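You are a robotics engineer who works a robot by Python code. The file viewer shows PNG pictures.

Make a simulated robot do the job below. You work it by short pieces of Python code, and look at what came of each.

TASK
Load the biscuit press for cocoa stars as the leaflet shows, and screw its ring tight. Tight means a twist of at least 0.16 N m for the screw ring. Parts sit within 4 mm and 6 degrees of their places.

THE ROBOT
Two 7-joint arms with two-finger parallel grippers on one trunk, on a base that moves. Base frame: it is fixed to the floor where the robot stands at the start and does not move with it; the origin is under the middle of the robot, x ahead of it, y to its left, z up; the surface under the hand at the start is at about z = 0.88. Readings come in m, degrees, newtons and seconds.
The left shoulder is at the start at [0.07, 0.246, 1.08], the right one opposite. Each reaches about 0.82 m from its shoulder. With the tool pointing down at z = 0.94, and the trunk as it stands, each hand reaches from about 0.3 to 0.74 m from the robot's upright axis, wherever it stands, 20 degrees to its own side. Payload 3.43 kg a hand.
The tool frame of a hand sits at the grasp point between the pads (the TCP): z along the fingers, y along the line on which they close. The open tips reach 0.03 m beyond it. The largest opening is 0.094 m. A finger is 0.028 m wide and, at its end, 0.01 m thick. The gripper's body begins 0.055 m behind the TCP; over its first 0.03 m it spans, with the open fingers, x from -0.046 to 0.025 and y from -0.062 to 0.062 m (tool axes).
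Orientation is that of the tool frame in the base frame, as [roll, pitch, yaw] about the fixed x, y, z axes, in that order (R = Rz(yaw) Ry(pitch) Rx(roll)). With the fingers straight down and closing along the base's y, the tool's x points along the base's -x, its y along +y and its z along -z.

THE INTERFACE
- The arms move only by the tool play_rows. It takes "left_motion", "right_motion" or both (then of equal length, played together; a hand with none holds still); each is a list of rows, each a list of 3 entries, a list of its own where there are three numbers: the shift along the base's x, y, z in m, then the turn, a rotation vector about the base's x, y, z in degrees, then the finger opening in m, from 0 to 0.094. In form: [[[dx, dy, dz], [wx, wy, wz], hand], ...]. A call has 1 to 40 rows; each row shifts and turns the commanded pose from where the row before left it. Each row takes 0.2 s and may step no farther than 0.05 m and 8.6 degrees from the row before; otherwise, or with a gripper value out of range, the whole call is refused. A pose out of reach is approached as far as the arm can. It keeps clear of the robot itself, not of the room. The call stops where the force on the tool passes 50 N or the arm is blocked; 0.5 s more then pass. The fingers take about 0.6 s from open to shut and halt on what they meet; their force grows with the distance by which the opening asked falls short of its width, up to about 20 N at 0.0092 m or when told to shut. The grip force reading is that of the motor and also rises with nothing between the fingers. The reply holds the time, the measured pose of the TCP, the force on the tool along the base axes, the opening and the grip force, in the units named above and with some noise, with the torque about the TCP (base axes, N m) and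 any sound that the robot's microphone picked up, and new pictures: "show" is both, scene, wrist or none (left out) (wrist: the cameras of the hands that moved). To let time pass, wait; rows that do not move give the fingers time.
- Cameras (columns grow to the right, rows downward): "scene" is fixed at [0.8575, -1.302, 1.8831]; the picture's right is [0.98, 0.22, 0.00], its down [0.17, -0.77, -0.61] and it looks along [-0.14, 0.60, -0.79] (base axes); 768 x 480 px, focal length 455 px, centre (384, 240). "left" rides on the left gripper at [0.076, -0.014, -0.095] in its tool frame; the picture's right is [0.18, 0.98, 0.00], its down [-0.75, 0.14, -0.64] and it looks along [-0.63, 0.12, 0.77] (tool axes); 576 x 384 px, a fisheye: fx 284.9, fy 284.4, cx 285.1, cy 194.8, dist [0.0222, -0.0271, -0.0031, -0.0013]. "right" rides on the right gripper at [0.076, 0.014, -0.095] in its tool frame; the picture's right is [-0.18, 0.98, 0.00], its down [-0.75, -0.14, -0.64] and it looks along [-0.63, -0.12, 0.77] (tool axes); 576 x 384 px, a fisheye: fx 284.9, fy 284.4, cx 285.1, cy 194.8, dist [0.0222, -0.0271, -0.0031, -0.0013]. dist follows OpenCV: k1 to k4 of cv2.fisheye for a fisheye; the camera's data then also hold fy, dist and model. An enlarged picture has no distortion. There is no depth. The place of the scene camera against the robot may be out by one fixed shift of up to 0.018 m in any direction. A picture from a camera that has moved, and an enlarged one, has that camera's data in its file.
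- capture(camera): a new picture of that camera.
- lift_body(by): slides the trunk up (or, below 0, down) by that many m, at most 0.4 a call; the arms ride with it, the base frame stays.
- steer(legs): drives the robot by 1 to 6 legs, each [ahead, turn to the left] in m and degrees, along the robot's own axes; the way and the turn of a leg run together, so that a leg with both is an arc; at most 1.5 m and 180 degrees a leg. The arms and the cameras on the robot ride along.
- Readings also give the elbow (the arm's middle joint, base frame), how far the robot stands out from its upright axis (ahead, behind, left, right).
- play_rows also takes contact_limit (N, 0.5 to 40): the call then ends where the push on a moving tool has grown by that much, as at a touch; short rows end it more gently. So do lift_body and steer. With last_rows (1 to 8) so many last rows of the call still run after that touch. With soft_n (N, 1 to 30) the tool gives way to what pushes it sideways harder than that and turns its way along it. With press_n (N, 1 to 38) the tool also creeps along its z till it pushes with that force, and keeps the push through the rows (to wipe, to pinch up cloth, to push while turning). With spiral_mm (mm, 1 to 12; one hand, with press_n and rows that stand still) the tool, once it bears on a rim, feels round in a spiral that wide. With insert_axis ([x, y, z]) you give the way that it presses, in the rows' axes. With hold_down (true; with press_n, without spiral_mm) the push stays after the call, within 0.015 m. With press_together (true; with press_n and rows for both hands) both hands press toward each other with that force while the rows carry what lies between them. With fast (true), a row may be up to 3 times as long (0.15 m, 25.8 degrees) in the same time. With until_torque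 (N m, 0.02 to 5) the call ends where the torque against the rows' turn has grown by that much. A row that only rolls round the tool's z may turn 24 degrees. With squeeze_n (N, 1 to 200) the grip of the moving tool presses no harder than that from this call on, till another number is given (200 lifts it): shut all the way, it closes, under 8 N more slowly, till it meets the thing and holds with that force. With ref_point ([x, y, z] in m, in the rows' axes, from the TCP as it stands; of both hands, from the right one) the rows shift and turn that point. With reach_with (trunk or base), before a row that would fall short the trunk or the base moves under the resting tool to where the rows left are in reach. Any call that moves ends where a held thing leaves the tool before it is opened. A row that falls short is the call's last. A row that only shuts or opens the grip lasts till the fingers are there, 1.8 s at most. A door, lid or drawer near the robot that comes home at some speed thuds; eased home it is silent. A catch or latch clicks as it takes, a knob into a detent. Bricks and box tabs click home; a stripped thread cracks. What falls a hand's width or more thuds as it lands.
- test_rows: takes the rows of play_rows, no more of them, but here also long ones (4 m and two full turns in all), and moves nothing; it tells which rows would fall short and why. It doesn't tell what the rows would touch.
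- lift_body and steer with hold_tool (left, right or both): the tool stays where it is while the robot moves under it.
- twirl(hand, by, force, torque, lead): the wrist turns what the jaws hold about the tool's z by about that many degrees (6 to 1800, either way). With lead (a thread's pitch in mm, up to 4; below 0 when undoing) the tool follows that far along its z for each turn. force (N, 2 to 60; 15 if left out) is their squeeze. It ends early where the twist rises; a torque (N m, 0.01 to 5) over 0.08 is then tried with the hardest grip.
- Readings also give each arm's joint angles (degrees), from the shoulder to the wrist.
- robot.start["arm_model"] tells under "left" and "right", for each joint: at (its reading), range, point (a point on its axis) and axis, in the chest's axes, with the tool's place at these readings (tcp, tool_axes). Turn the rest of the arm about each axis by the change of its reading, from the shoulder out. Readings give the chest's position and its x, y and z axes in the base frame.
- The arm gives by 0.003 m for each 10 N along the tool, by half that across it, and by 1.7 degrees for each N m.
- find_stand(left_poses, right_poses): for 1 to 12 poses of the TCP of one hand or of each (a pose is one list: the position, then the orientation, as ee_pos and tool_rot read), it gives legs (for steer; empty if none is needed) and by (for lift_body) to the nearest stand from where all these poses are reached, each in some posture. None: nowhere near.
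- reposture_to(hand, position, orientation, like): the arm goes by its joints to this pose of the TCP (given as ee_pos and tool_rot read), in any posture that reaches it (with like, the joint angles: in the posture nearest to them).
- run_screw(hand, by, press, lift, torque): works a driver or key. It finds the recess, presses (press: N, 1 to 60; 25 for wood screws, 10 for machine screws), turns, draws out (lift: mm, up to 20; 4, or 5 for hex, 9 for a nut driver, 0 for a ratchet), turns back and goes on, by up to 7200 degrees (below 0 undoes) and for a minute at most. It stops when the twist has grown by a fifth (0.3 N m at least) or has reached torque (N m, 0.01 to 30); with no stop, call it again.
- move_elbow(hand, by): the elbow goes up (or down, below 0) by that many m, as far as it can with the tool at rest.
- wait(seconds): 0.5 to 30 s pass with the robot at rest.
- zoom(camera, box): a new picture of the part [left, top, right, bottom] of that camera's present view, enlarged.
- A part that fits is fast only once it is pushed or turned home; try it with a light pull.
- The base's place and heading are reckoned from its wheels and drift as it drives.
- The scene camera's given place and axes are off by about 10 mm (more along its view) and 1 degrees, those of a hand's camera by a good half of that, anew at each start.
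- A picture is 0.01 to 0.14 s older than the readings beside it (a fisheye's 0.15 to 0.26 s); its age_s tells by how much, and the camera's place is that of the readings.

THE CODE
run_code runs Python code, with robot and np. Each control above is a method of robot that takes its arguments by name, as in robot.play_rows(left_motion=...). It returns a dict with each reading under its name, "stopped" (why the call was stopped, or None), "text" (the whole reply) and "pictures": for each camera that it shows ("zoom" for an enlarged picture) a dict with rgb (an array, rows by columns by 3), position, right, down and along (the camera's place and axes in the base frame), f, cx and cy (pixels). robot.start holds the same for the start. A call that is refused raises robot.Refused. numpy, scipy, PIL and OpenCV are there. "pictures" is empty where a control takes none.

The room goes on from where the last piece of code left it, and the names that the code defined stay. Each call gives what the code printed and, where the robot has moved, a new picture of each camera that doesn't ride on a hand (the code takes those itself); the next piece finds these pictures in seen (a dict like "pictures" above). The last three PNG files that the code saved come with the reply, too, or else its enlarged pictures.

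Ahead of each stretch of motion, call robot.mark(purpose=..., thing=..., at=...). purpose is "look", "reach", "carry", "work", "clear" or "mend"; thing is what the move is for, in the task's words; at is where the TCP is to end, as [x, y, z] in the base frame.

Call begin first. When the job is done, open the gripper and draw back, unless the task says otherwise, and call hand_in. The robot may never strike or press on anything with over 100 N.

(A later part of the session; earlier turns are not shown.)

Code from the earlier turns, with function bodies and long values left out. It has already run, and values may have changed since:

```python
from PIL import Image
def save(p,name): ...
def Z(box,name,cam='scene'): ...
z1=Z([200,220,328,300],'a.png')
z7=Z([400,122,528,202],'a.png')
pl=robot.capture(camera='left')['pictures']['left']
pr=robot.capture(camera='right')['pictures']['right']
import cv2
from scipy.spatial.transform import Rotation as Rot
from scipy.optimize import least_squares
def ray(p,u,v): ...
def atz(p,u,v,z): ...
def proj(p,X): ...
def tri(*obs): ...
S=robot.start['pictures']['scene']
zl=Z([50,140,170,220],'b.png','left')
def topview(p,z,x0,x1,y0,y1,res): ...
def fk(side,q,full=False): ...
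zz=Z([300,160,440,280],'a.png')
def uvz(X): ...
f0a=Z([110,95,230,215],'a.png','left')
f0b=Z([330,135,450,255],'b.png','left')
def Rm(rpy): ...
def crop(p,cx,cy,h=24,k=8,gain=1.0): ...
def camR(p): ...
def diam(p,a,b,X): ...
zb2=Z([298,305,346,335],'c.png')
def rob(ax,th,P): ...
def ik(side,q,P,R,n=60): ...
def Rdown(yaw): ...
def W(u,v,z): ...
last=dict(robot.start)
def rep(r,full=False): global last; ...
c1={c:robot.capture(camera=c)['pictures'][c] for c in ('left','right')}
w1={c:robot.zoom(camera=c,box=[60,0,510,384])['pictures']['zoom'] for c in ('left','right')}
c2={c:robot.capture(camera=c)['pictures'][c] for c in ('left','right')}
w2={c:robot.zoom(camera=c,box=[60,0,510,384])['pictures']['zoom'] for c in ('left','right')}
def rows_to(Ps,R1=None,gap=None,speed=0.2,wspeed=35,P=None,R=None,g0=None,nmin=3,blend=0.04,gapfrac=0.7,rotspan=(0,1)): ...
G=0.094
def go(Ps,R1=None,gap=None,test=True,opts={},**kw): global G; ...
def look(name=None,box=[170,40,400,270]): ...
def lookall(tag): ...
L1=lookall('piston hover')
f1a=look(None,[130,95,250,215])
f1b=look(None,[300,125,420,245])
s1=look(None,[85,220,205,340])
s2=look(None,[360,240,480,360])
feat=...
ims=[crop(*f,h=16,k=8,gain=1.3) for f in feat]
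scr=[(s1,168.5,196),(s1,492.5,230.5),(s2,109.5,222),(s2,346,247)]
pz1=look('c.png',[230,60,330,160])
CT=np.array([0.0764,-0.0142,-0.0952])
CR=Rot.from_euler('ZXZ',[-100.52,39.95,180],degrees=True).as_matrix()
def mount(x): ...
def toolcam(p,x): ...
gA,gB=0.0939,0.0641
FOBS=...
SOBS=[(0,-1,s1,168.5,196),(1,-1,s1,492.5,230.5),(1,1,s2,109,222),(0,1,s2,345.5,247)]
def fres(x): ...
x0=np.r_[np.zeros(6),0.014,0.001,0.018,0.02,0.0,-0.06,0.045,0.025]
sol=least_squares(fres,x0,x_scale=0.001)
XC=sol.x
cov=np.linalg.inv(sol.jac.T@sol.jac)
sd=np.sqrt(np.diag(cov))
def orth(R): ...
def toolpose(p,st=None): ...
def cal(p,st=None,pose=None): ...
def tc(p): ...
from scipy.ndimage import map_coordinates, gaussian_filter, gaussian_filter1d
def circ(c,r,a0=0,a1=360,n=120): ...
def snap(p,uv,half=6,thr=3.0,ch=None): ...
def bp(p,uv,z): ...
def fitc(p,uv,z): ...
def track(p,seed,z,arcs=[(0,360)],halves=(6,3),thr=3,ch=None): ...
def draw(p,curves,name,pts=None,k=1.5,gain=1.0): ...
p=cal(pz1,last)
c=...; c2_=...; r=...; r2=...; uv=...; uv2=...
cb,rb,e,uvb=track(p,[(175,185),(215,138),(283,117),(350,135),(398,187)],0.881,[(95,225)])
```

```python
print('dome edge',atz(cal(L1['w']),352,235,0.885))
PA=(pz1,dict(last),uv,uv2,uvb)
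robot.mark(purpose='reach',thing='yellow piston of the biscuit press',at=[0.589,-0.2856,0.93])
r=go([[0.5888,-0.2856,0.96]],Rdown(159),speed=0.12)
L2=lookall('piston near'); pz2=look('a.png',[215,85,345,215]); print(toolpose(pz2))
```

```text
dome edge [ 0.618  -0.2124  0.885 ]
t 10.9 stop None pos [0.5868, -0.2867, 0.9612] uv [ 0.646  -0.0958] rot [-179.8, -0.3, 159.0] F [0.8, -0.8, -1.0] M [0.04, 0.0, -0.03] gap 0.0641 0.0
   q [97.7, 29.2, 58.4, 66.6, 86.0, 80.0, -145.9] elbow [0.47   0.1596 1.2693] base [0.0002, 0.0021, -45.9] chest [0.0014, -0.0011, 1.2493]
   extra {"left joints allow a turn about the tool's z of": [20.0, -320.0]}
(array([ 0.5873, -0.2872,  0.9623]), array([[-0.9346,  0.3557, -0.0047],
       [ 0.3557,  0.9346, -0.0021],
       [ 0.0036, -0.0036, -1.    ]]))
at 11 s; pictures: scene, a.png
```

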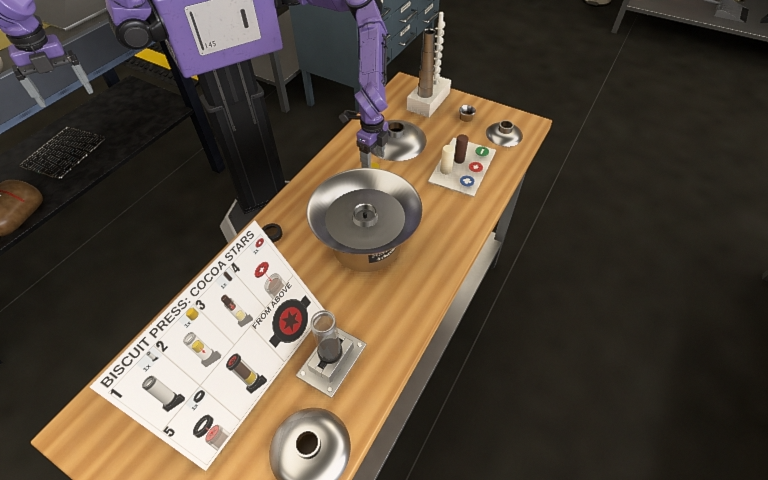

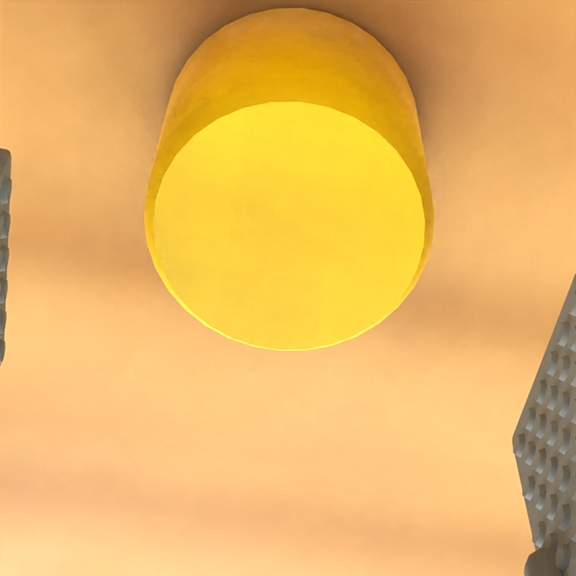

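```python
p=cal(pz2,last); pa=cal(PA[0],PA[1])
c,r,e,uv=track(p,[(290,101),(154,225),(425,225),(205,130),(375,130)],0.912,[(70,250)])
c2_,r2,e2,uv2=track(p,[(145,225),(290,350),(434,225),(190,312),(392,310)],0.911,[(-100,60)])
cb,rb,e,uvb=track(p,[(176,75),(220,28),(290,8),(360,27),(408,80)],0.881,[(100,220)])
for z in (0.905,0.91,0.915,0.92):
    print(z,fitc(pa,PA[3],z)[:2],fitc(p,uv2,z)[:2],'|',fitc(pa,PA[2],z)[:2],fitc(p,uv,z)[:2])
for z in (0.875,0.88,0.885,0.89): print(z,fitc(pa,PA[4],z)[:2],fitc(p,uvb,z)[:2])
PB=(pz2,dict(last),uv,uv2,uvb)
```

```text
0.905 (array([ 0.5922, -0.2864,  0.905 ]), np.float64(0.01989022166395624)) (array([ 0.5898, -0.2873,  0.905 ]), np.float64(0.020113695968850126)) | (array([ 0.5927, -0.2866,  0.905 ]), np.float64(0.018655057622253255)) (array([ 0.591 , -0.2876,  0.905 ]), np.float64(0.018783469293726946))
0.91 (array([ 0.59  , -0.2859,  0.91  ]), np.float64(0.01940882239285902)) (array([ 0.5873, -0.2868,  0.91  ]), np.float64(0.019437970634319207)) | (array([ 0.5906, -0.2861,  0.91  ]), np.float64(0.018203475333596387)) (array([ 0.5884, -0.287 ,  0.91  ]), np.float64(0.018152658611825485))
0.915 (array([ 0.5879, -0.2854,  0.915 ]), np.float64(0.01892741917958514)) (array([ 0.5848, -0.2862,  0.915 ]), np.float64(0.018762293460840455)) | (array([ 0.5885, -0.2856,  0.915 ]), np.float64(0.017751893736161338)) (array([ 0.5859, -0.2865,  0.915 ]), np.float64(0.01752184904479186))
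0.92 (array([ 0.5858, -0.2849,  0.92  ]), np.float64(0.01844601200232755)) (array([ 0.5824, -0.2857,  0.92  ]), np.float64(0.01808666102050145)) | (array([ 0.5863, -0.2851,  0.92  ]), np.float64(0.01730031282973336)) (array([ 0.5834, -0.2859,  0.92  ]), np.float64(0.016891040640726985))
0.875 (array([ 0.5919, -0.2862,  0.875 ]), np.float64(0.019813871315299353)) (array([ 0.5897, -0.2874,  0.875 ]), np.float64(0.01982580816161912))
0.88 (array([ 0.5901, -0.2858,  0.88  ]), np.float64(0.019395046049431982)) (array([ 0.5877, -0.2869,  0.88  ]), np.float64(0.019271715264044163))
0.885 (array([ 0.5883, -0.2854,  0.885 ]), np.float64(0.018976221912180454)) (array([ 0.5856, -0.2865,  0.885 ]), np.float64(0.0187176188654312))
0.89 (array([ 0.5864, -0.285 ,  0.89  ]), np.float64(0.01855739893719929)) (array([ 0.5835, -0.286 ,  0.89  ]), np.float64(0.018163518980678642))
at 11 s; pictures: none, as the robot has not moved
```

```python
def here():
    p=robot.capture(camera='left')['pictures']['left']; return toolpose(p,last)
def rel(d,w=(0,0,0),gap=None,n=None,speed=0.08,test=False,**opts):
    global G
    d=np.array(d,float); w=np.array(w,float); gap=G if gap is None else gap
    if n is None: n=int(max(2,np.ceil(1.5*np.linalg.norm(d)/speed/0.2),np.ceil(1.5*np.linalg.norm(w)/35/0.2)))
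    t=np.linspace(0,1,n+1); f=np.diff(3*t**2-2*t**3)
    rows=[[[float(x) for x in d*k],[float(x) for x in w*k],float(gap)] for k in f]
    G=gap
    return rep(robot.play_rows(left_motion=rows,**opts))
def level(R,yaw=None):
    if yaw is None: yaw=np.degrees(np.arctan2(R[1,0],R[0,0]))
    return np.degrees(Rot.from_matrix(Rdown(yaw)@R.T).as_rotvec())
P,R=here(); print(P,level(R))
tgt=np.array([0.588,-0.2869,0.927])
r=rel(tgt-P,0.6*level(R),gap=0.056)
pz3=look(None,[200,95,360,255]); st3=dict(last); f2a=look(None,[140,95,260,215]); f2b=look(None,[290,125,410,245])
save(pz3,'a.png')
```

```text
[ 0.5871 -0.287   0.9617] [ 0.0987 -0.3097 -0.0004]
t 12.2 stop None pos [0.5897, -0.2862, 0.9261] uv [ 0.6486 -0.0945] rot [-179.8, -0.3, 159.0] F [-0.2, -0.5, -0.4] M [0.02, 0.0, 0.01] gap 0.0557 0.0
   q [93.3, 27.6, 58.5, 63.1, 86.1, 76.7, -145.9] elbow [0.4696 0.1535 1.2452] base [0.0002, 0.0021, -45.9] chest [0.0015, -0.0011, 1.2492]
   extra {"left joints allow a turn about the tool's z of": [20.0, -320.0]}
at 12 s; pictures: scene, a.png
```

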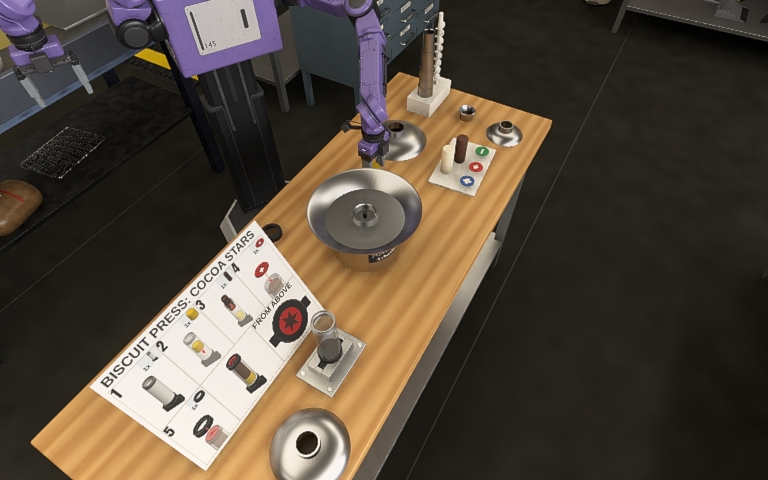

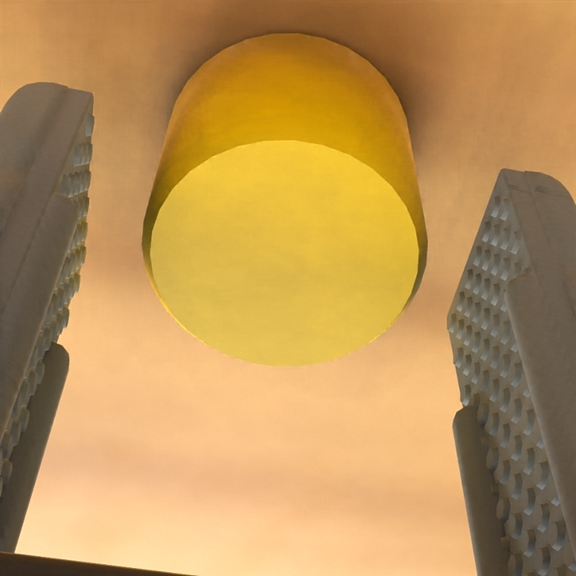

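```python
p=cal(pz3,st3)
c,r,e,uv=track(p,[(290,140),(151,255),(418,255),(200,167),(375,170)],0.910,[(70,250)])
cb,rb,e,uvb=track(p,[(176,100),(220,52),(287,33),(355,52),(400,100)],0.881,[(100,220)])
for z in (0.905,0.91,0.915): print(z,fitc(p,uv,z)[:2])
for z in (0.875,0.88,0.885): print(z,fitc(p,uvb,z)[:2])
print(toolpose(pz3),here())
PC=(pz3,st3,uv,None,uvb)
```

```text
0.905 (array([ 0.5914, -0.2866,  0.905 ]), np.float64(0.018815123191225892))
0.91 (array([ 0.5882, -0.2859,  0.91  ]), np.float64(0.017983715028863673))
0.915 (array([ 0.5849, -0.2852,  0.915 ]), np.float64(0.017152293322194423))
0.875 (array([ 0.5898, -0.2863,  0.875 ]), np.float64(0.01974388918756694))
0.88 (array([ 0.5873, -0.2858,  0.88  ]), np.float64(0.019054218257332438))
0.885 (array([ 0.5848, -0.2852,  0.885 ]), np.float64(0.018364545596724402))
(array([ 0.589 , -0.2864,  0.9258]), array([[-0.9349,  0.355 , -0.0059],
       [ 0.355 ,  0.9349, -0.0018],
       [ 0.0049, -0.0038, -1.    ]])) (array([ 0.5893, -0.2863,  0.9259]), array([[-0.9342,  0.3567, -0.006 ],
       [ 0.3567,  0.9342, -0.0016],
       [ 0.0051, -0.0037, -1.    ]]))
at 12 s; pictures: none, as the robot has not moved
```

```python
r=rel([0,0,0],gap=0.0,n=1,squeeze_n=15)
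pz4=look('a.png',[200,95,360,255]); st4=dict(last)
# where the table, shelf and bowl lie, seen by the corrected left camera
pw=cal(w2['left'])
print('edge',[uvz(atz(pw,*q,0.877)) for q in [(25,303),(300,217),(575,134)]])
for z in (0.15,0.2,0.25): print(z,'shelf',[uvz(atz(pw,*q,z)) for q in [(146,229),(421,132)]],[uvz(atz(w2['right'],*q,z)) for q in [(265,261),(570,35)]])
print('ring',uvz(atz(pw,222,279,0.893)))
print('green disc',uvz(atz(pw,433,325,0.893)),uvz(atz(cal(w1['left']),228,334,0.893)),'scene',uvz(atz(z7,494,174,0.895)))
print('cocoa top', uvz(tri((cal(w1['left']),208,331),(z7,375,94))[0]))
for z in (1.02,1.04,1.06): 
    cc,rr,_=fitc(zz,np.array([(132,205),(365,32),(594,200),(360,378)],float),z); print(z,uvz(cc),rr)
    cc,rr,_=fitc(w2['right'],np.array([(459,351),(544,315),(510,379),(556,360),(487,324)],float),z); print('  ',uvz(cc),rr)
print('leaflet corner',uvz(tri((z1,329,3),(w1['right'],133,308))[0]))
```

```text
t 13.2 stop None pos [0.5895, -0.286, 0.9263] uv [ 0.6484 -0.0944] rot [-179.9, -0.1, 159.2] F [0.1, 0.0, 0.4] M [0.01, -0.02, 0.0] gap 0.0375 13.6
   q [93.4, 27.6, 58.4, 63.4, 85.9, 76.6, -145.4] elbow [0.4686 0.1552 1.2508] base [0.0002, 0.0021, -45.9] chest [0.0015, -0.001, 1.2492]
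   extra {'left_mean force': [0.18, 0.07, 0.26], 'right_mean force': [0.08, -0.18, -0.24], "left joints allow a turn about the tool's z of": [20.0, -320.0]}
edge [array([ 0.4333, -1.1278,  0.877 ]), array([ 0.4232, -0.1902,  0.877 ]), array([0.4229, 0.3608, 0.877 ])]
0.15 shelf [array([ 0.484 , -1.1433,  0.15  ]), array([0.4677, 0.4107, 0.15  ])] [array([ 0.4996, -1.093 ,  0.15  ]), array([0.5005, 0.4509, 0.15  ])]
0.2 shelf [array([ 0.4741, -1.1038,  0.2   ]), array([0.4584, 0.3876, 0.2   ])] [array([ 0.48  , -1.0693,  0.2   ]), array([0.4809, 0.4115, 0.2   ])]
0.25 shelf [array([ 0.4641, -1.0644,  0.25  ]), array([0.4491, 0.3646, 0.25  ])] [array([ 0.4604, -1.0455,  0.25  ]), array([0.4613, 0.3721, 0.25  ])]
ring [ 0.5251 -0.4515  0.893 ]
green disc [0.9153 0.1566 0.893 ] [0.9186 0.1597 0.893 ] scene [0.912  0.1594 0.895 ]
cocoa top [0.8542 0.0928 0.9648]
1.02 [ 0.7767 -0.337   1.02  ] 0.1464281236976324
   [ 0.822  -0.3594  1.02  ] 0.16722228749156892
1.04 [ 0.7867 -0.352   1.04  ] 0.1430369582780454
   [ 0.7765 -0.3681  1.04  ] 0.1577398010646533
1.06 [ 0.7968 -0.3669  1.06  ] 0.1396459237049581
   [ 0.7311 -0.3768  1.06  ] 0.14825730955318508
leaflet corner [ 0.6461 -0.5638  1.1253]
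at 13 s; pictures: scene, a.png
```

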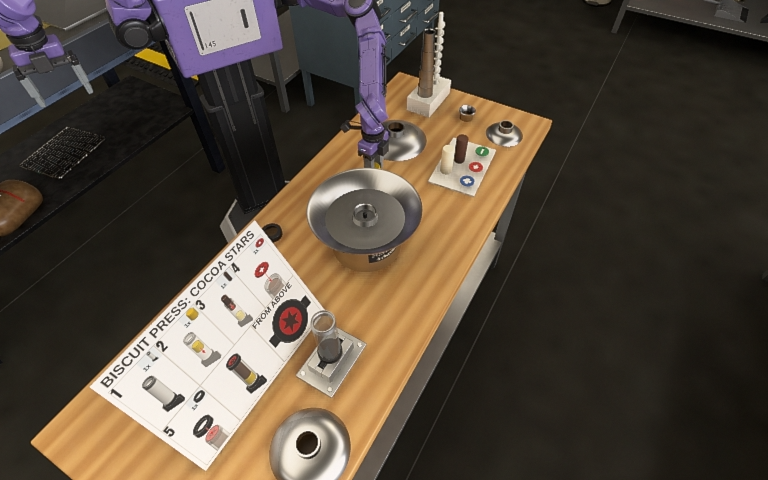

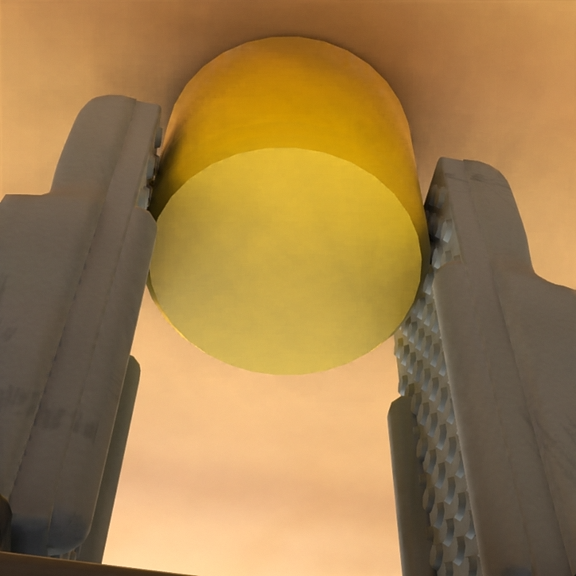

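```python
robot.mark(purpose='carry',thing='yellow piston to the barrel of the biscuit press',at=[0.639,-0.91,1.09])
r=go([W(0.648,-0.0944,1.02),W(0.675,-0.10,1.185)],Rdown(195),rotspan=(0.15,1))
L3=lookall('piston lifted'); pz5=look('a.png',[200,95,360,255])
if r and r['stopped'] is None:
    r=rep(robot.steer(legs=[[0,-31.5]],hold_tool='left'))
    L4=lookall('turned'); save(L4['w'],'b.png')
    w4r=robot.zoom(camera='right',box=[0,0,576,300])['pictures']['zoom']; save(w4r,'c.png')
```

```text
t 15.7 stop None pos [0.6124, -0.3013, 1.1842] uv [ 0.6748 -0.102 ] rot [-180.0, 0.0, -165.2] F [-0.2, -0.4, -0.1] M [-0.02, -0.04, 0.0] gap 0.0375 14.2
   q [117.3, 22.8, 57.1, 52.8, 87.6, 108.7, -131.8] elbow [0.4438 0.144  1.3599] base [0.0002, 0.0021, -45.9] chest [-0.0005, 0.0, 1.2502]
   extra {"left joints allow a turn about the tool's z of": [40.0, -300.0]}
t 21.1 stop None pos [0.6153, -0.2946, 1.1838] uv [ 0.6756 -0.0948] rot [180.0, 0.1, -165.1] F [0.5, 0.4, -0.6] M [-0.02, 0.0, 0.01] gap 0.0376 14.0
   q [166.4, 85.3, 29.7, 93.0, 45.8, 134.1, -132.2] elbow [0.5112 0.1818 1.2814] base [0.0023, -0.0015, -77.2] chest [-0.0005, 0.0001, 1.2502]
at 21 s; pictures: scene, a.png, b.png, c.png
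```

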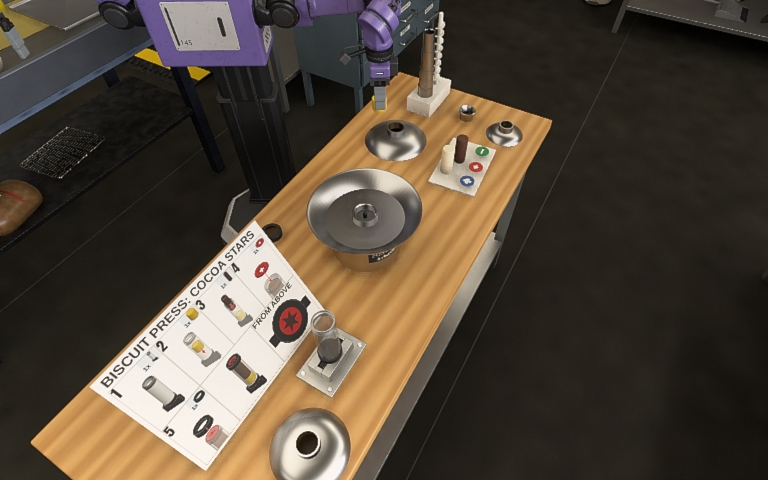

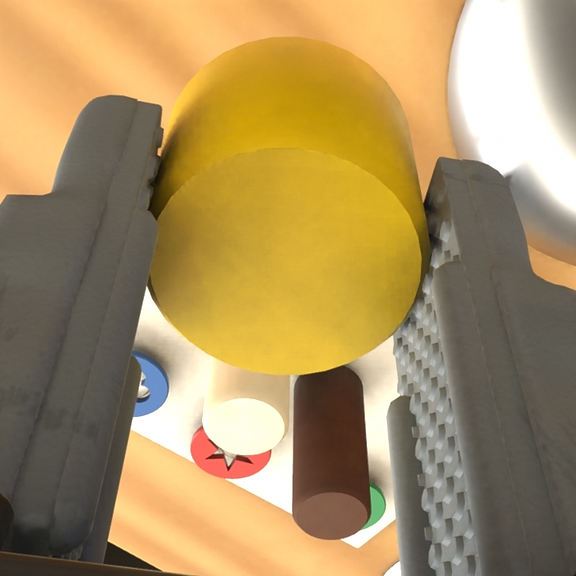

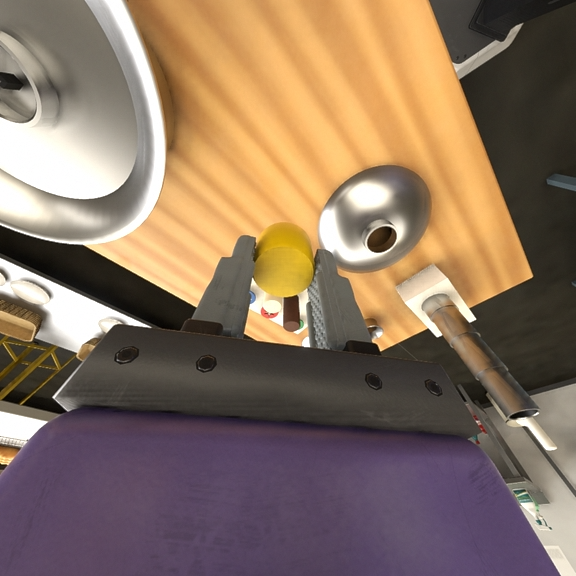

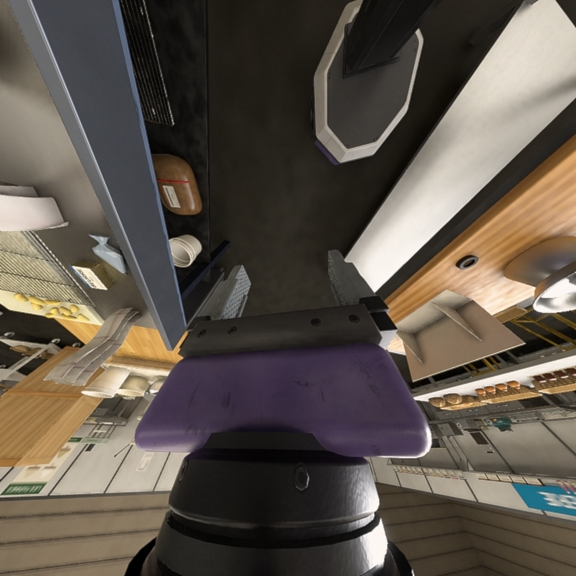

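```python
pw=cal(L4['w'])
print('edge',[uvz(atz(pw,*q,0.877)) for q in [(429,0),(533,277)]])
print('edge r',[uvz(atz(w4r,*q,0.877)) for q in [(388,297),(575,130)]])
for z in (0.2,0.25): print('shelf',[uvz(atz(w4r,*q,z)) for q in [(347,254),(527,1)]])
print('bench',[uvz(atz(w4r,*q,0.88)) for q in [(20,0),(172,348)]],[uvz(atz(w4r,*q,0.2)) for q in [(207,0),(210,260)]])
for z in (0.08,0.2): print('base',[np.linalg.norm(atz(w4r,*q,z)[:2]) for q in [(334,164),(314,141),(341,162),(374,153),(408,105),(316,135)]])
print('tower top',uvz(tri((pw,523,415),(S,432,31))[0]),'auger',uvz(tri((pw,552,448),(S,442,13))[0]))
print('cocoa top',uvz(tri((cal(pz5),331,516),(z7,375,94))[0]),'star',uvz(tri((cal(pz5),231,450),(z7,456,268))[0]))
# test the arm's reach from the coming stand, in the robot's axes
def base_now():
    x,y,h=last['robot x, y, heading']; return uvz(np.array([x,y,0]))[:2],h+17.6
def equiv(ax,th,Puv):
    q=rob(ax,th,Puv); x,y,h=last['robot x, y, heading']; h=np.radians(h)
    return np.array([x+q[0]*np.cos(h)-q[1]*np.sin(h),y+q[0]*np.sin(h)+q[1]*np.cos(h),Puv[2]])
def trial(items):
    P=np.array(last['left_ee_pos']); rows=[]
    for Q,dy in items: rows.append([list(Q-P),[0,0,dy],0.0]); P=Q
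    print(robot.test_rows(left_motion=rows)['text'])
print(base_now())
trial([(equiv((0.145,-0.375),-78,(0.885,-0.675,1.17)),20),(equiv((0.145,-0.375),-78,(0.885,-0.675,1.08)),0)])
```

```text
edge [array([ 0.437 , -0.0995,  0.877 ]), array([0.4354, 0.4574, 0.877 ])]
edge r [array([ 0.3985, -0.7266,  0.877 ]), array([ 0.3843, -0.1354,  0.877 ])]
shelf [array([ 0.4725, -0.7966,  0.2   ]), array([0.4935, 0.3943, 0.2   ])]
shelf [array([ 0.4419, -0.7818,  0.25  ]), array([0.4619, 0.3582, 0.25  ])]
bench [array([-0.7524, -0.3881,  0.88  ]), array([-0.7363, -1.6993,  0.88  ])] [array([-0.7374, -0.0454,  0.2   ]), array([-0.7413, -1.2963,  0.2   ])]
base [np.float64(0.28499577166597756), np.float64(0.2685754314679523), np.float64(0.2697213751218008), np.float64(0.3061153937201319), np.float64(0.3262124573785253), np.float64(0.2450256666474223)]
base [np.float64(0.29770918253690437), np.float64(0.29121865580066963), np.float64(0.27934161385220957), np.float64(0.28089134150013845), np.float64(0.26514253614287975), np.float64(0.26967988196269416)]
tower top [0.6262 0.3146 1.1535] auger [0.624  0.3844 1.1808]
cocoa top [0.8605 0.0935 0.9768] star [0.9243 0.0805 0.8969]
(array([ 0.0026, -0.0007]), -59.6)
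every row is in reach
at 21 s; pictures: scene
```

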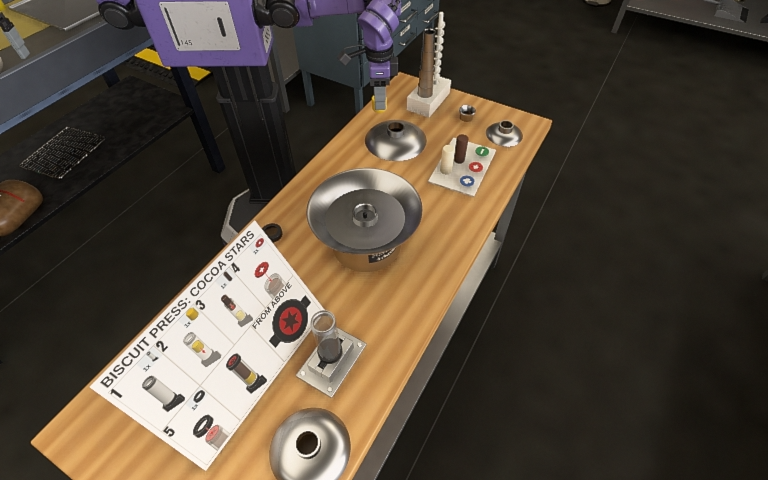

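```python
robot.mark(purpose='carry',thing='yellow piston to the barrel of the biscuit press',at=[0.639,-0.91,1.09])
r=rep(robot.steer(legs=[[0.40,-20.4]])); print(base_now())
L5=lookall('at B'); save(L5['w'],'a.png'); save(L5['m'],'b.png')
print(proj(cal(L5['c']),W(0.885,-0.675,1.06)))
```

```text
t 24.1 stop None pos [0.49, -0.9031, 1.1835] uv [ 0.7401 -0.7127] rot [179.8, 0.2, 174.3] F [-0.8, -0.7, -0.5] M [-0.02, 0.0, -0.03] gap 0.0376 13.3
   q [166.5, 85.4, 29.6, 93.1, 45.6, 134.2, -132.4] elbow [ 0.6864 -0.394   1.2792] base [0.0206, -0.4087, -97.3] chest [0.0193, -0.4108, 1.2505]
(array([ 0.1432, -0.3833]), -79.69999999999999)
[[261.8418 224.3386]]
at 24 s; pictures: scene, a.png, b.png
```

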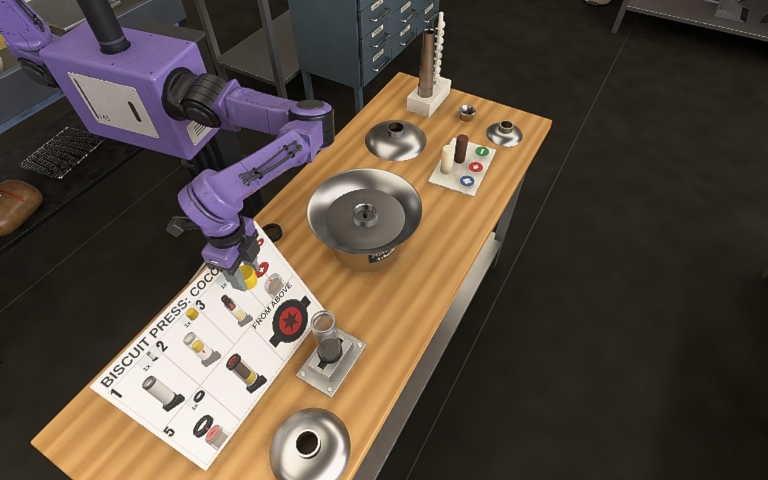

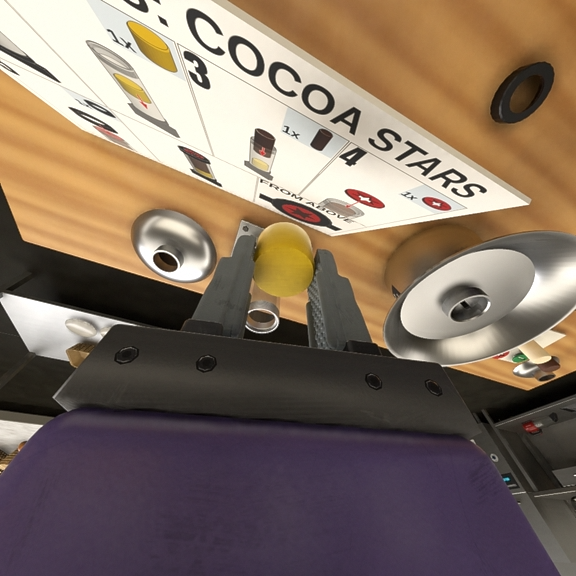

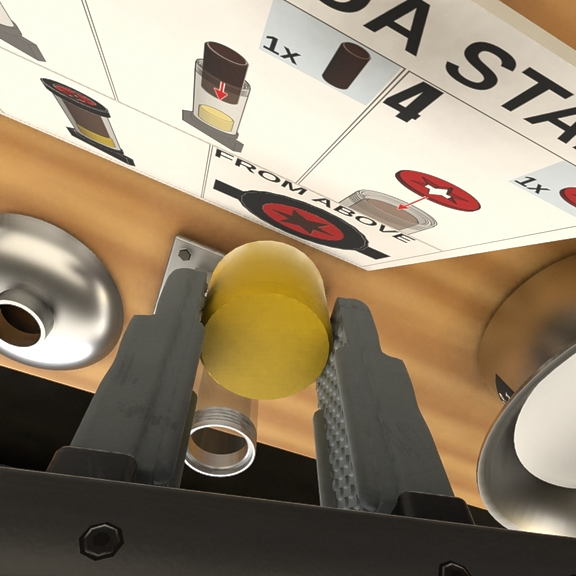

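```python
bz1=look('a.png',[218,193,282,257]); sb1=dict(last)
pz6=look(None,[200,95,360,255])
rg1=look('c.png',[440,0,530,70])
# piston in the tool frame
p=tc(pz6)
c,r_,e,uvt=track(p,[(287,147),(210,168),(365,175),(280,374),(200,345),(365,352)],0.019,[(-50,50),(130,230)],thr=1.5)
cb,rb,e2,uvb=track(p,[(176,105),(220,57),(287,37),(355,56),(400,103)],0.048,[(-55,55)])
for z in (0.017,0.018,0.019,0.020): print(z,fitc(p,uvt,z))
for z in (0.046,0.047,0.048,0.049): print(z,fitc(p,uvb,z))
draw(p,[circ(c,r_),circ(cb,rb)],'b.png',np.vstack([uvt,uvb]))
p=tc(pz3); print('before grip',fitc(p,PC[2],0.019),fitc(p,PC[4],0.048))
```

```text
0.017 (array([-0.001 ,  0.0004,  0.017 ]), np.float64(0.01865016586791655), np.float64(3.8190047317419526e-05))
0.018 (array([-0.0017,  0.0005,  0.018 ]), np.float64(0.01882158295013605), np.float64(3.8558067472526866e-05))
0.019 (array([-0.0023,  0.0006,  0.019 ]), np.float64(0.01899299983989558), np.float64(3.892603960918041e-05))
0.02 (array([-0.003 ,  0.0007,  0.02  ]), np.float64(0.01916441653993669), np.float64(3.929396244580982e-05))
0.046 (array([0.0011, 0.0001, 0.046 ]), np.float64(0.019402777111002086), np.float64(3.3259437236922776e-05))
0.047 (array([0.0006, 0.0002, 0.047 ]), np.float64(0.01954353679295687), np.float64(3.349788599091297e-05))
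0.048 (array([0.0001, 0.0003, 0.048 ]), np.float64(0.019684295477029205), np.float64(3.373628143267353e-05))
0.049 (array([-0.0005,  0.0003,  0.049 ]), np.float64(0.0198250531604387), np.float64(3.3974623614709334e-05))
before grip (array([-0.0008,  0.0003,  0.019 ]), np.float64(0.018487934172896167), np.float64(2.641904699874492e-05)) (array([0.0009, 0.0001, 0.048 ]), np.float64(0.01931692848452329), np.float64(3.264515617206441e-05))
at 24 s; pictures: a.png, c.png, b.png
```

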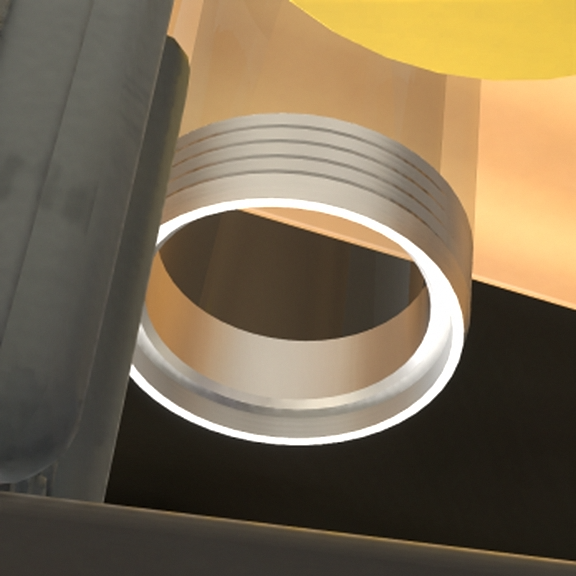

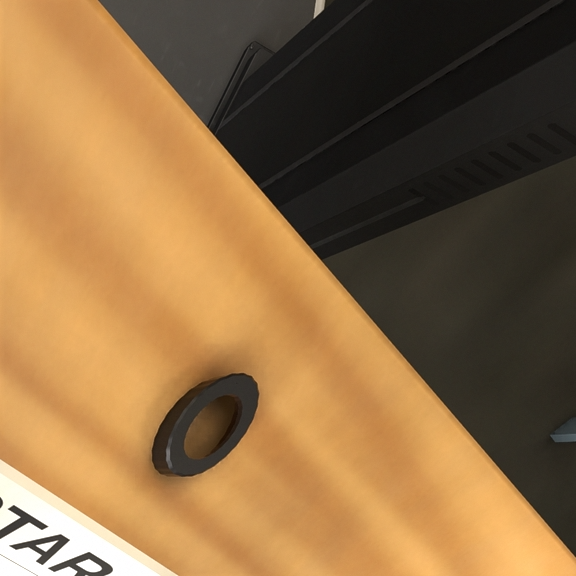

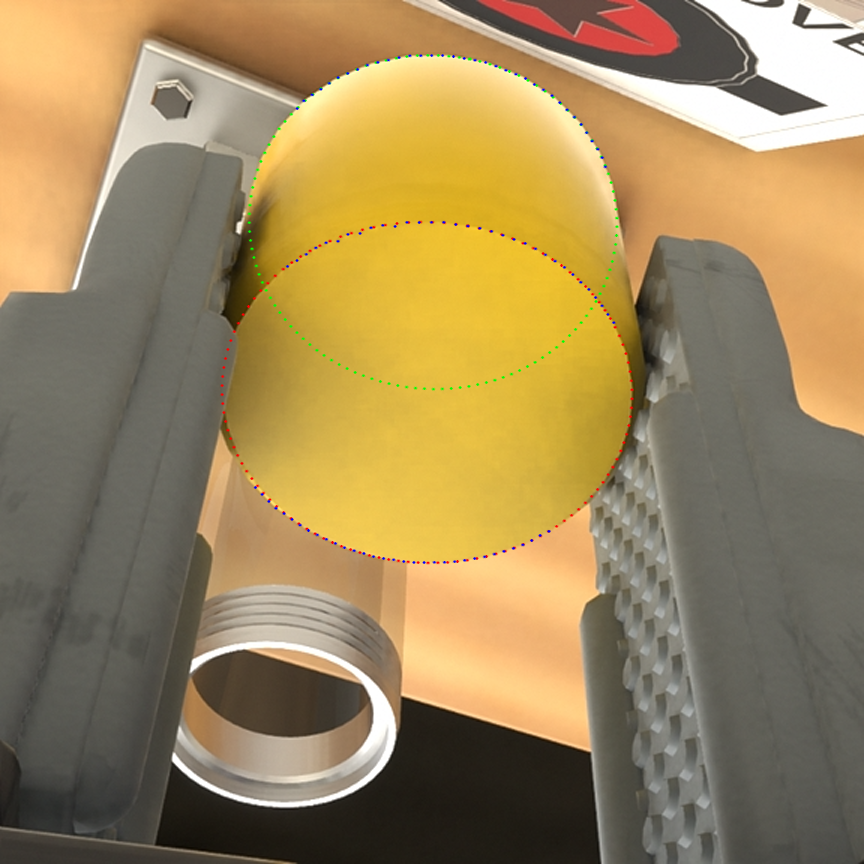

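```python
def cres(p,uv,c,n,r):
    d=np.c_[(uv[:,0]-p['cx'])/p['f'],(uv[:,1]-p['cy'])/p['f'],np.ones(len(uv))]@camR(p).T
    o=np.array(p['position']); X=o+d*(((c-o)@n)/(d@n))[:,None]
    return np.linalg.norm(X-c,axis=1)-r
def nrm(a,b): v=np.array([a,b,1.]); return v/np.linalg.norm(v)
views=[PA,PB,PC]
def res(x):
    rt,rb,H,hc,ta,tb=x[:6]; out=[]
    cs=x[6:].reshape(3,3)
    for (pz,s,ut,uo,ub),c in zip(views,cs):
        p=cal(pz,s); n=nrm(ta,tb)
        out+=[cres(p,ut,c,n,rt)/5e-5,cres(p,ub,c-H*n,n,rb)/5e-5]
        if uo is not None: out+=[cres(p,uo,c-hc*n,n,rb)/5e-5]
    out+=[((cs-cs.mean(0))/0.0007).ravel()]
    return np.concatenate(out)
s=least_squares(res,np.r_[0.0183,0.0195,0.029,0.001,0,0,np.tile([0.589,-0.286,0.908],3)],x_scale=1e-3,loss='soft_l1')
print(s.x[:4],np.degrees(s.x[4:6]),'\n',s.x[6:].reshape(3,3),np.std(s.fun), np.degrees(np.sqrt(np.diag(np.linalg.inv(s.jac.T@s.jac)))[4:6]))
rt,rb,H,hc=s.x[:4]
for nm,pz,ut,ub in (('before',pz3,PC[2],PC[4]),('after',pz6,uvt[uvt[:,1]<260],uvb)):
    p=tc(pz)
    def res2(x):
        n=nrm(x[3],x[4]); o=[cres(p,ut,x[:3]-H*n,n,rt)/5e-5,cres(p,ub,x[:3],n,rb)/5e-5]
        if nm=='after': o+=[cres(p,uvt[uvt[:,1]>260],x[:3]-(H-hc)*n,n,rb)/1e-4]
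        return np.concatenate(o)
    s2_=least_squares(res2,[0,0,0.048,0,0],x_scale=1e-3,loss='soft_l1'); print(nm,s2_.x[:3],np.degrees(s2_.x[3:]),np.std(s2_.fun))
p=cal(bz1,sb1)
c,r_,e,ub1=track(p,[(275,198),(190,215),(400,235),(465,335),(295,445),(160,398),(420,412)],1.06,[(-55,235)],halves=(4,2))
for z in (1.05,1.06,1.07): c,r_,e=fitc(p,ub1,z); print(uvz(c),c,r_,e)
c,r_,e,us=track(zb2,[(198,275),(410,82),(596,240),(380,436),(255,142),(540,375)],1.06,halves=(4,2))
for z in (1.05,1.06,1.07): c,r_,e=fitc(zb2,us,z); print('scene',uvz(c),r_,e)
```

```text
[0.0067 0.0073 0.0123 0.001 ] [-1.32    0.2867] 
 [[ 0.5364 -0.2736  1.0373]
 [ 0.5425 -0.277   1.0008]
 [ 0.5441 -0.2762  0.978 ]] 3.027715163519733 [0.3631 0.0927]
before [ 0.0458 -0.0068 -0.0394] [-1.5634  0.3139] 0.24138817782250394
after [ 0.046  -0.0069 -0.0404] [-1.3028  0.0637] 0.3617056153957422
[ 0.9122 -0.6818  1.05  ] [ 0.6634 -0.9257  1.05  ] 0.02761087805668858 6.515369296324763e-05
[ 0.9015 -0.6843  1.06  ] [ 0.6524 -0.9249  1.06  ] 0.026382586499273674 6.152315789578408e-05
[ 0.8907 -0.6869  1.07  ] [ 0.6413 -0.9241  1.07  ] 0.025154349009369036 5.7440661003185095e-05
scene [ 0.8812 -0.6655  1.05  ] 0.025135412051267878 3.793869577769539e-05
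scene [ 0.8851 -0.6693  1.06  ] 0.02483371377284866 3.747247433688594e-05
scene [ 0.8891 -0.6731  1.07  ] 0.024532015714377697 3.70060175228764e-05
at 24 s; pictures: none, as the robot has not moved
```

```python
def resf(x): return res(np.r_[x[0],0.0195,x[1:]])
s=least_squares(resf,np.r_[0.0183,0.029,0.001,0,0,np.tile([0.589,-0.286,0.908],3)],x_scale=1e-3,loss='soft_l1')
print(s.x[:3],np.degrees(s.x[3:5]),'\n',s.x[5:].reshape(3,3),np.std(s.fun))
rt,H,hc=s.x[:3]; rb=0.0195
for nm,pz,ut,ub in (('before',pz3,PC[2],PC[4]),('after',pz6,uvt[uvt[:,1]<260],uvb)):
    p=tc(pz)
    s2_=least_squares(res2,[0,0,0.048,0,0],x_scale=1e-3,loss='soft_l1'); print(nm,s2_.x[:3],np.degrees(s2_.x[3:]),np.std(s2_.fun))
PIST=s2_.x.copy()
robot.mark(purpose='carry',thing='yellow piston to the barrel of the biscuit press',at=[0.64,-0.924,1.105])
r=go([[0.643,-0.923,1.175]],Rdown(196),speed=0.15)
L6=lookall('over barrel'); bz2=look('a.png',[215,40,355,180]); sb2=dict(last); save(L6['m'],'b.png')
```

```text
[0.018  0.0331 0.0027] [-1.325   0.2946] 
 [[ 0.5895 -0.2858  0.9129]
 [ 0.5877 -0.2869  0.9118]
 [ 0.588  -0.2859  0.9106]] 1.2825436870805702
before [0.0004 0.0002 0.0485] [-1.5828  0.3201] 0.6543159482638389
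after [0.0009 0.0001 0.0458] [-1.3116  0.0937] 0.9811784160729504
t 26.2 stop None pos [0.6453, -0.9221, 1.1734] uv [ 0.8939 -0.6838] rot [-180.0, -0.1, -163.9] F [-0.3, 0.6, -0.7] M [0.02, -0.02, 0.01] gap 0.0376 13.6
   q [144.8, 76.3, 39.6, 56.3, 55.1, 122.8, -133.5] elbow [ 0.68   -0.4289  1.3071] base [0.0206, -0.4086, -97.4] chest [0.0196, -0.4097, 1.2493]
   extra {"left joints allow a turn about the tool's z of": [40.0, -310.0]}
at 26 s; pictures: scene, a.png, b.png
```

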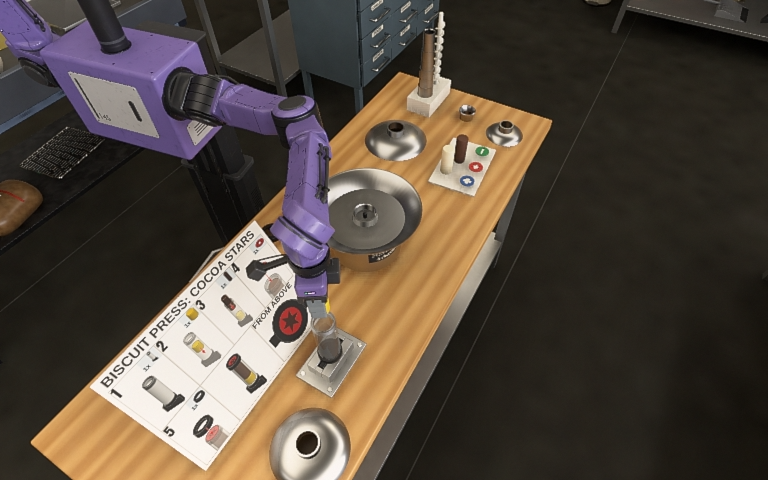

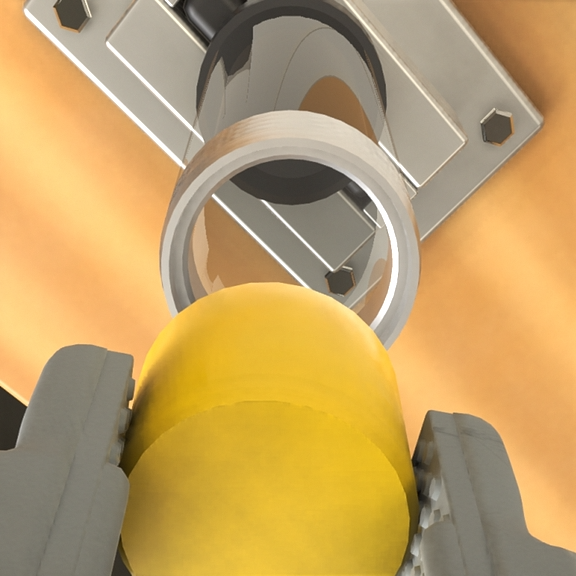

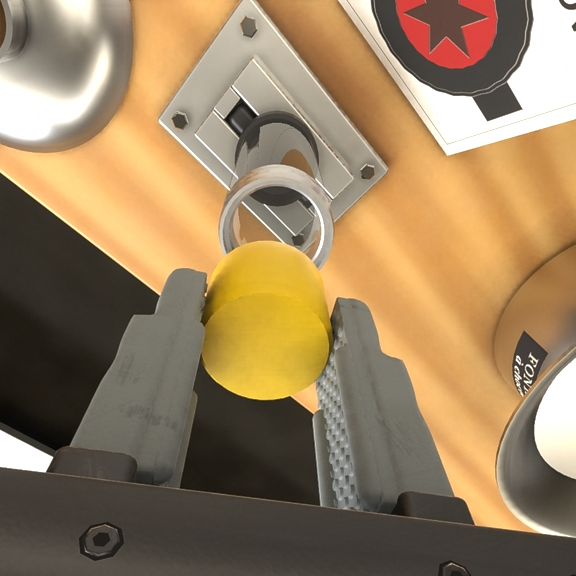

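```python
bz2=look('a.png',[245,58,325,138]); sb2=dict(last)
hz=look('b.png',[220,5,350,135])
lf=look('c.png',[320,0,420,100])
print(toolpose(bz2)[0],toolpose(L6['c'])[0],last['left_ee_pos'])
sc6=robot.zoom(camera='scene',box=[290,285,370,335])['pictures']['zoom']
```

```text
[ 0.6437 -0.9227  1.1753] [ 0.6437 -0.9227  1.1753] [0.6453, -0.9221, 1.1734]
at 26 s; pictures: a.png, b.png, c.png
```

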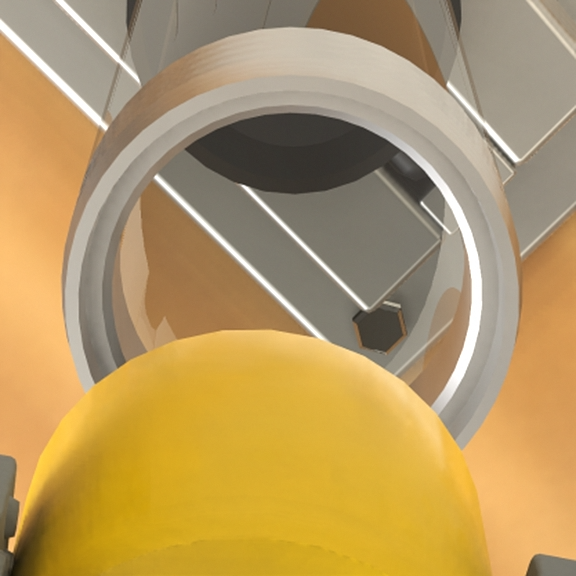

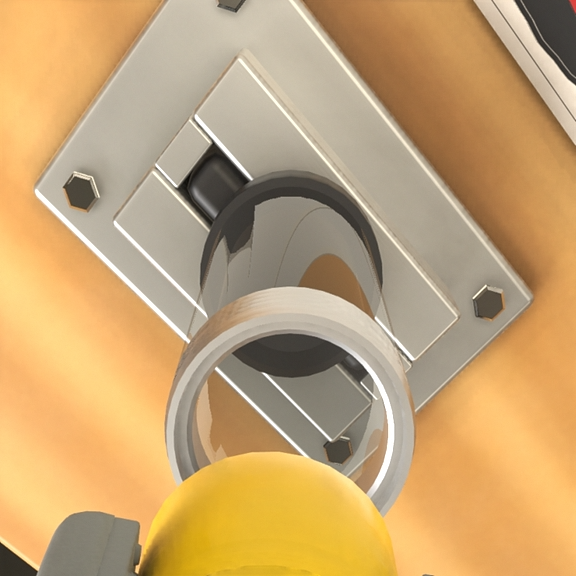

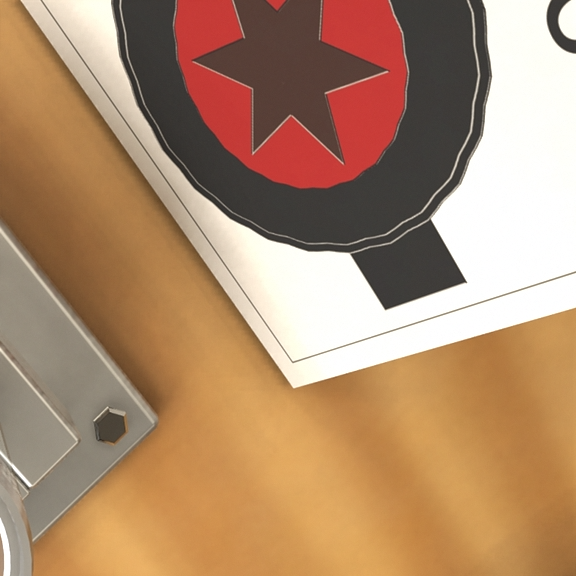

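```python
p2=cal(bz2,sb2); p1=cal(bz1,sb1)
ci,ri,e,ui2=track(p2,[(78,285),(133,160),(215,105),(298,89),(400,115),(470,180),(505,290),(485,375)],1.072,[(85,305)],halves=(4,2),thr=1)
co,ro,e2,uo2=track(p2,[(64,275),(125,150),(298,75),(480,172),(518,300),(490,405)],1.072,[(80,305)],halves=(4,2),thr=1)
print(ci,ri,e,co,ro,e2)
for z in (1.066,1.068,1.07,1.072,1.074): print(z,fitc(p1,ub1,z)[:2],fitc(p2,uo2,z)[:2],fitc(p2,ui2,z)[:2])
draw(p2,[circ(ci,ri),circ(co,ro),circ(ci-[0,0,0.016],0.0202),circ(ci-[0,0,0.0055],0.0202)],'a.png')
draw(p1,[circ(fitc(p1,ub1,1.072)[0]-[0,0,dz],rr) for dz,rr in [(0,ri),(0.004,ri),(0.004,0.0215),(0.0055,0.0202),(0.016,0.0202)]],'b.png')
ph=cal(hz,sb2)
for a,b,z in [((35,191),(186,339),0.885),((115,222),(195,303),0.925),((243,52),(458,317),0.925),((293,0),(532,297),0.885)]:
    A_,B_=atz(ph,*a,z),atz(ph,*b,z); d=B_-A_; print(np.degrees(np.arctan2(d[1],d[0])))
BOLT=[atz(ph,*q,0.889) for q in [(81,192),(488,302),(338,451)]]; print(BOLT,(BOLT[0]+BOLT[1])/2)
cbz,rbz,e,ubz=track(ph,[(201,265),(235,192),(290,170),(350,195),(383,270),(300,377)],0.93,halves=(4,2)); print(cbz,rbz,e)
```

```text
[ 0.6426 -0.9193  1.072 ] 0.02328507700102998 2.4349329066405967e-05 [ 0.6427 -0.9193  1.072 ] 0.02476093673433696 1.4511038840727547e-05
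1.066 (array([ 0.6457, -0.9244,  1.066 ]), np.float64(0.025645637527034967)) (array([ 0.6447, -0.9183,  1.066 ]), np.float64(0.025525217169399317)) (array([ 0.6446, -0.9183,  1.066 ]), np.float64(0.02400389435822542))
1.068 (array([ 0.6435, -0.9242,  1.068 ]), np.float64(0.025399992184972645)) (array([ 0.644 , -0.9186,  1.068 ]), np.float64(0.02527045685507024)) (array([ 0.644 , -0.9186,  1.068 ]), np.float64(0.023764287818324233))
1.07 (array([ 0.6413, -0.9241,  1.07  ]), np.float64(0.025154349009369036)) (array([ 0.6433, -0.919 ,  1.07  ]), np.float64(0.025015696709817615)) (array([ 0.6433, -0.919 ,  1.07  ]), np.float64(0.023524682030692395))
1.072 (array([ 0.6391, -0.9239,  1.072 ]), np.float64(0.02490870800651286)) (array([ 0.6427, -0.9193,  1.072 ]), np.float64(0.02476093673433696)) (array([ 0.6426, -0.9193,  1.072 ]), np.float64(0.02328507700102998))
1.074 (array([ 0.6369, -0.9237,  1.074 ]), np.float64(0.024663069181956654)) (array([ 0.642 , -0.9196,  1.074 ]), np.float64(0.02450617692928614)) (array([ 0.642 , -0.9197,  1.074 ]), np.float64(0.023045472734990285))
72.8262147219504
72.66886892695253
71.88704936969576
73.3530165554592
[array([ 0.66  , -0.9888,  0.889 ]), array([ 0.6255, -0.8488,  0.889 ]), array([ 0.6969, -0.8699,  0.889 ])] [ 0.6427 -0.9188  0.889 ]
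[ 0.6433 -0.9184  0.93  ] 0.02930253270196848 0.00017747140535627134
at 26 s; pictures: a.png, b.png
```

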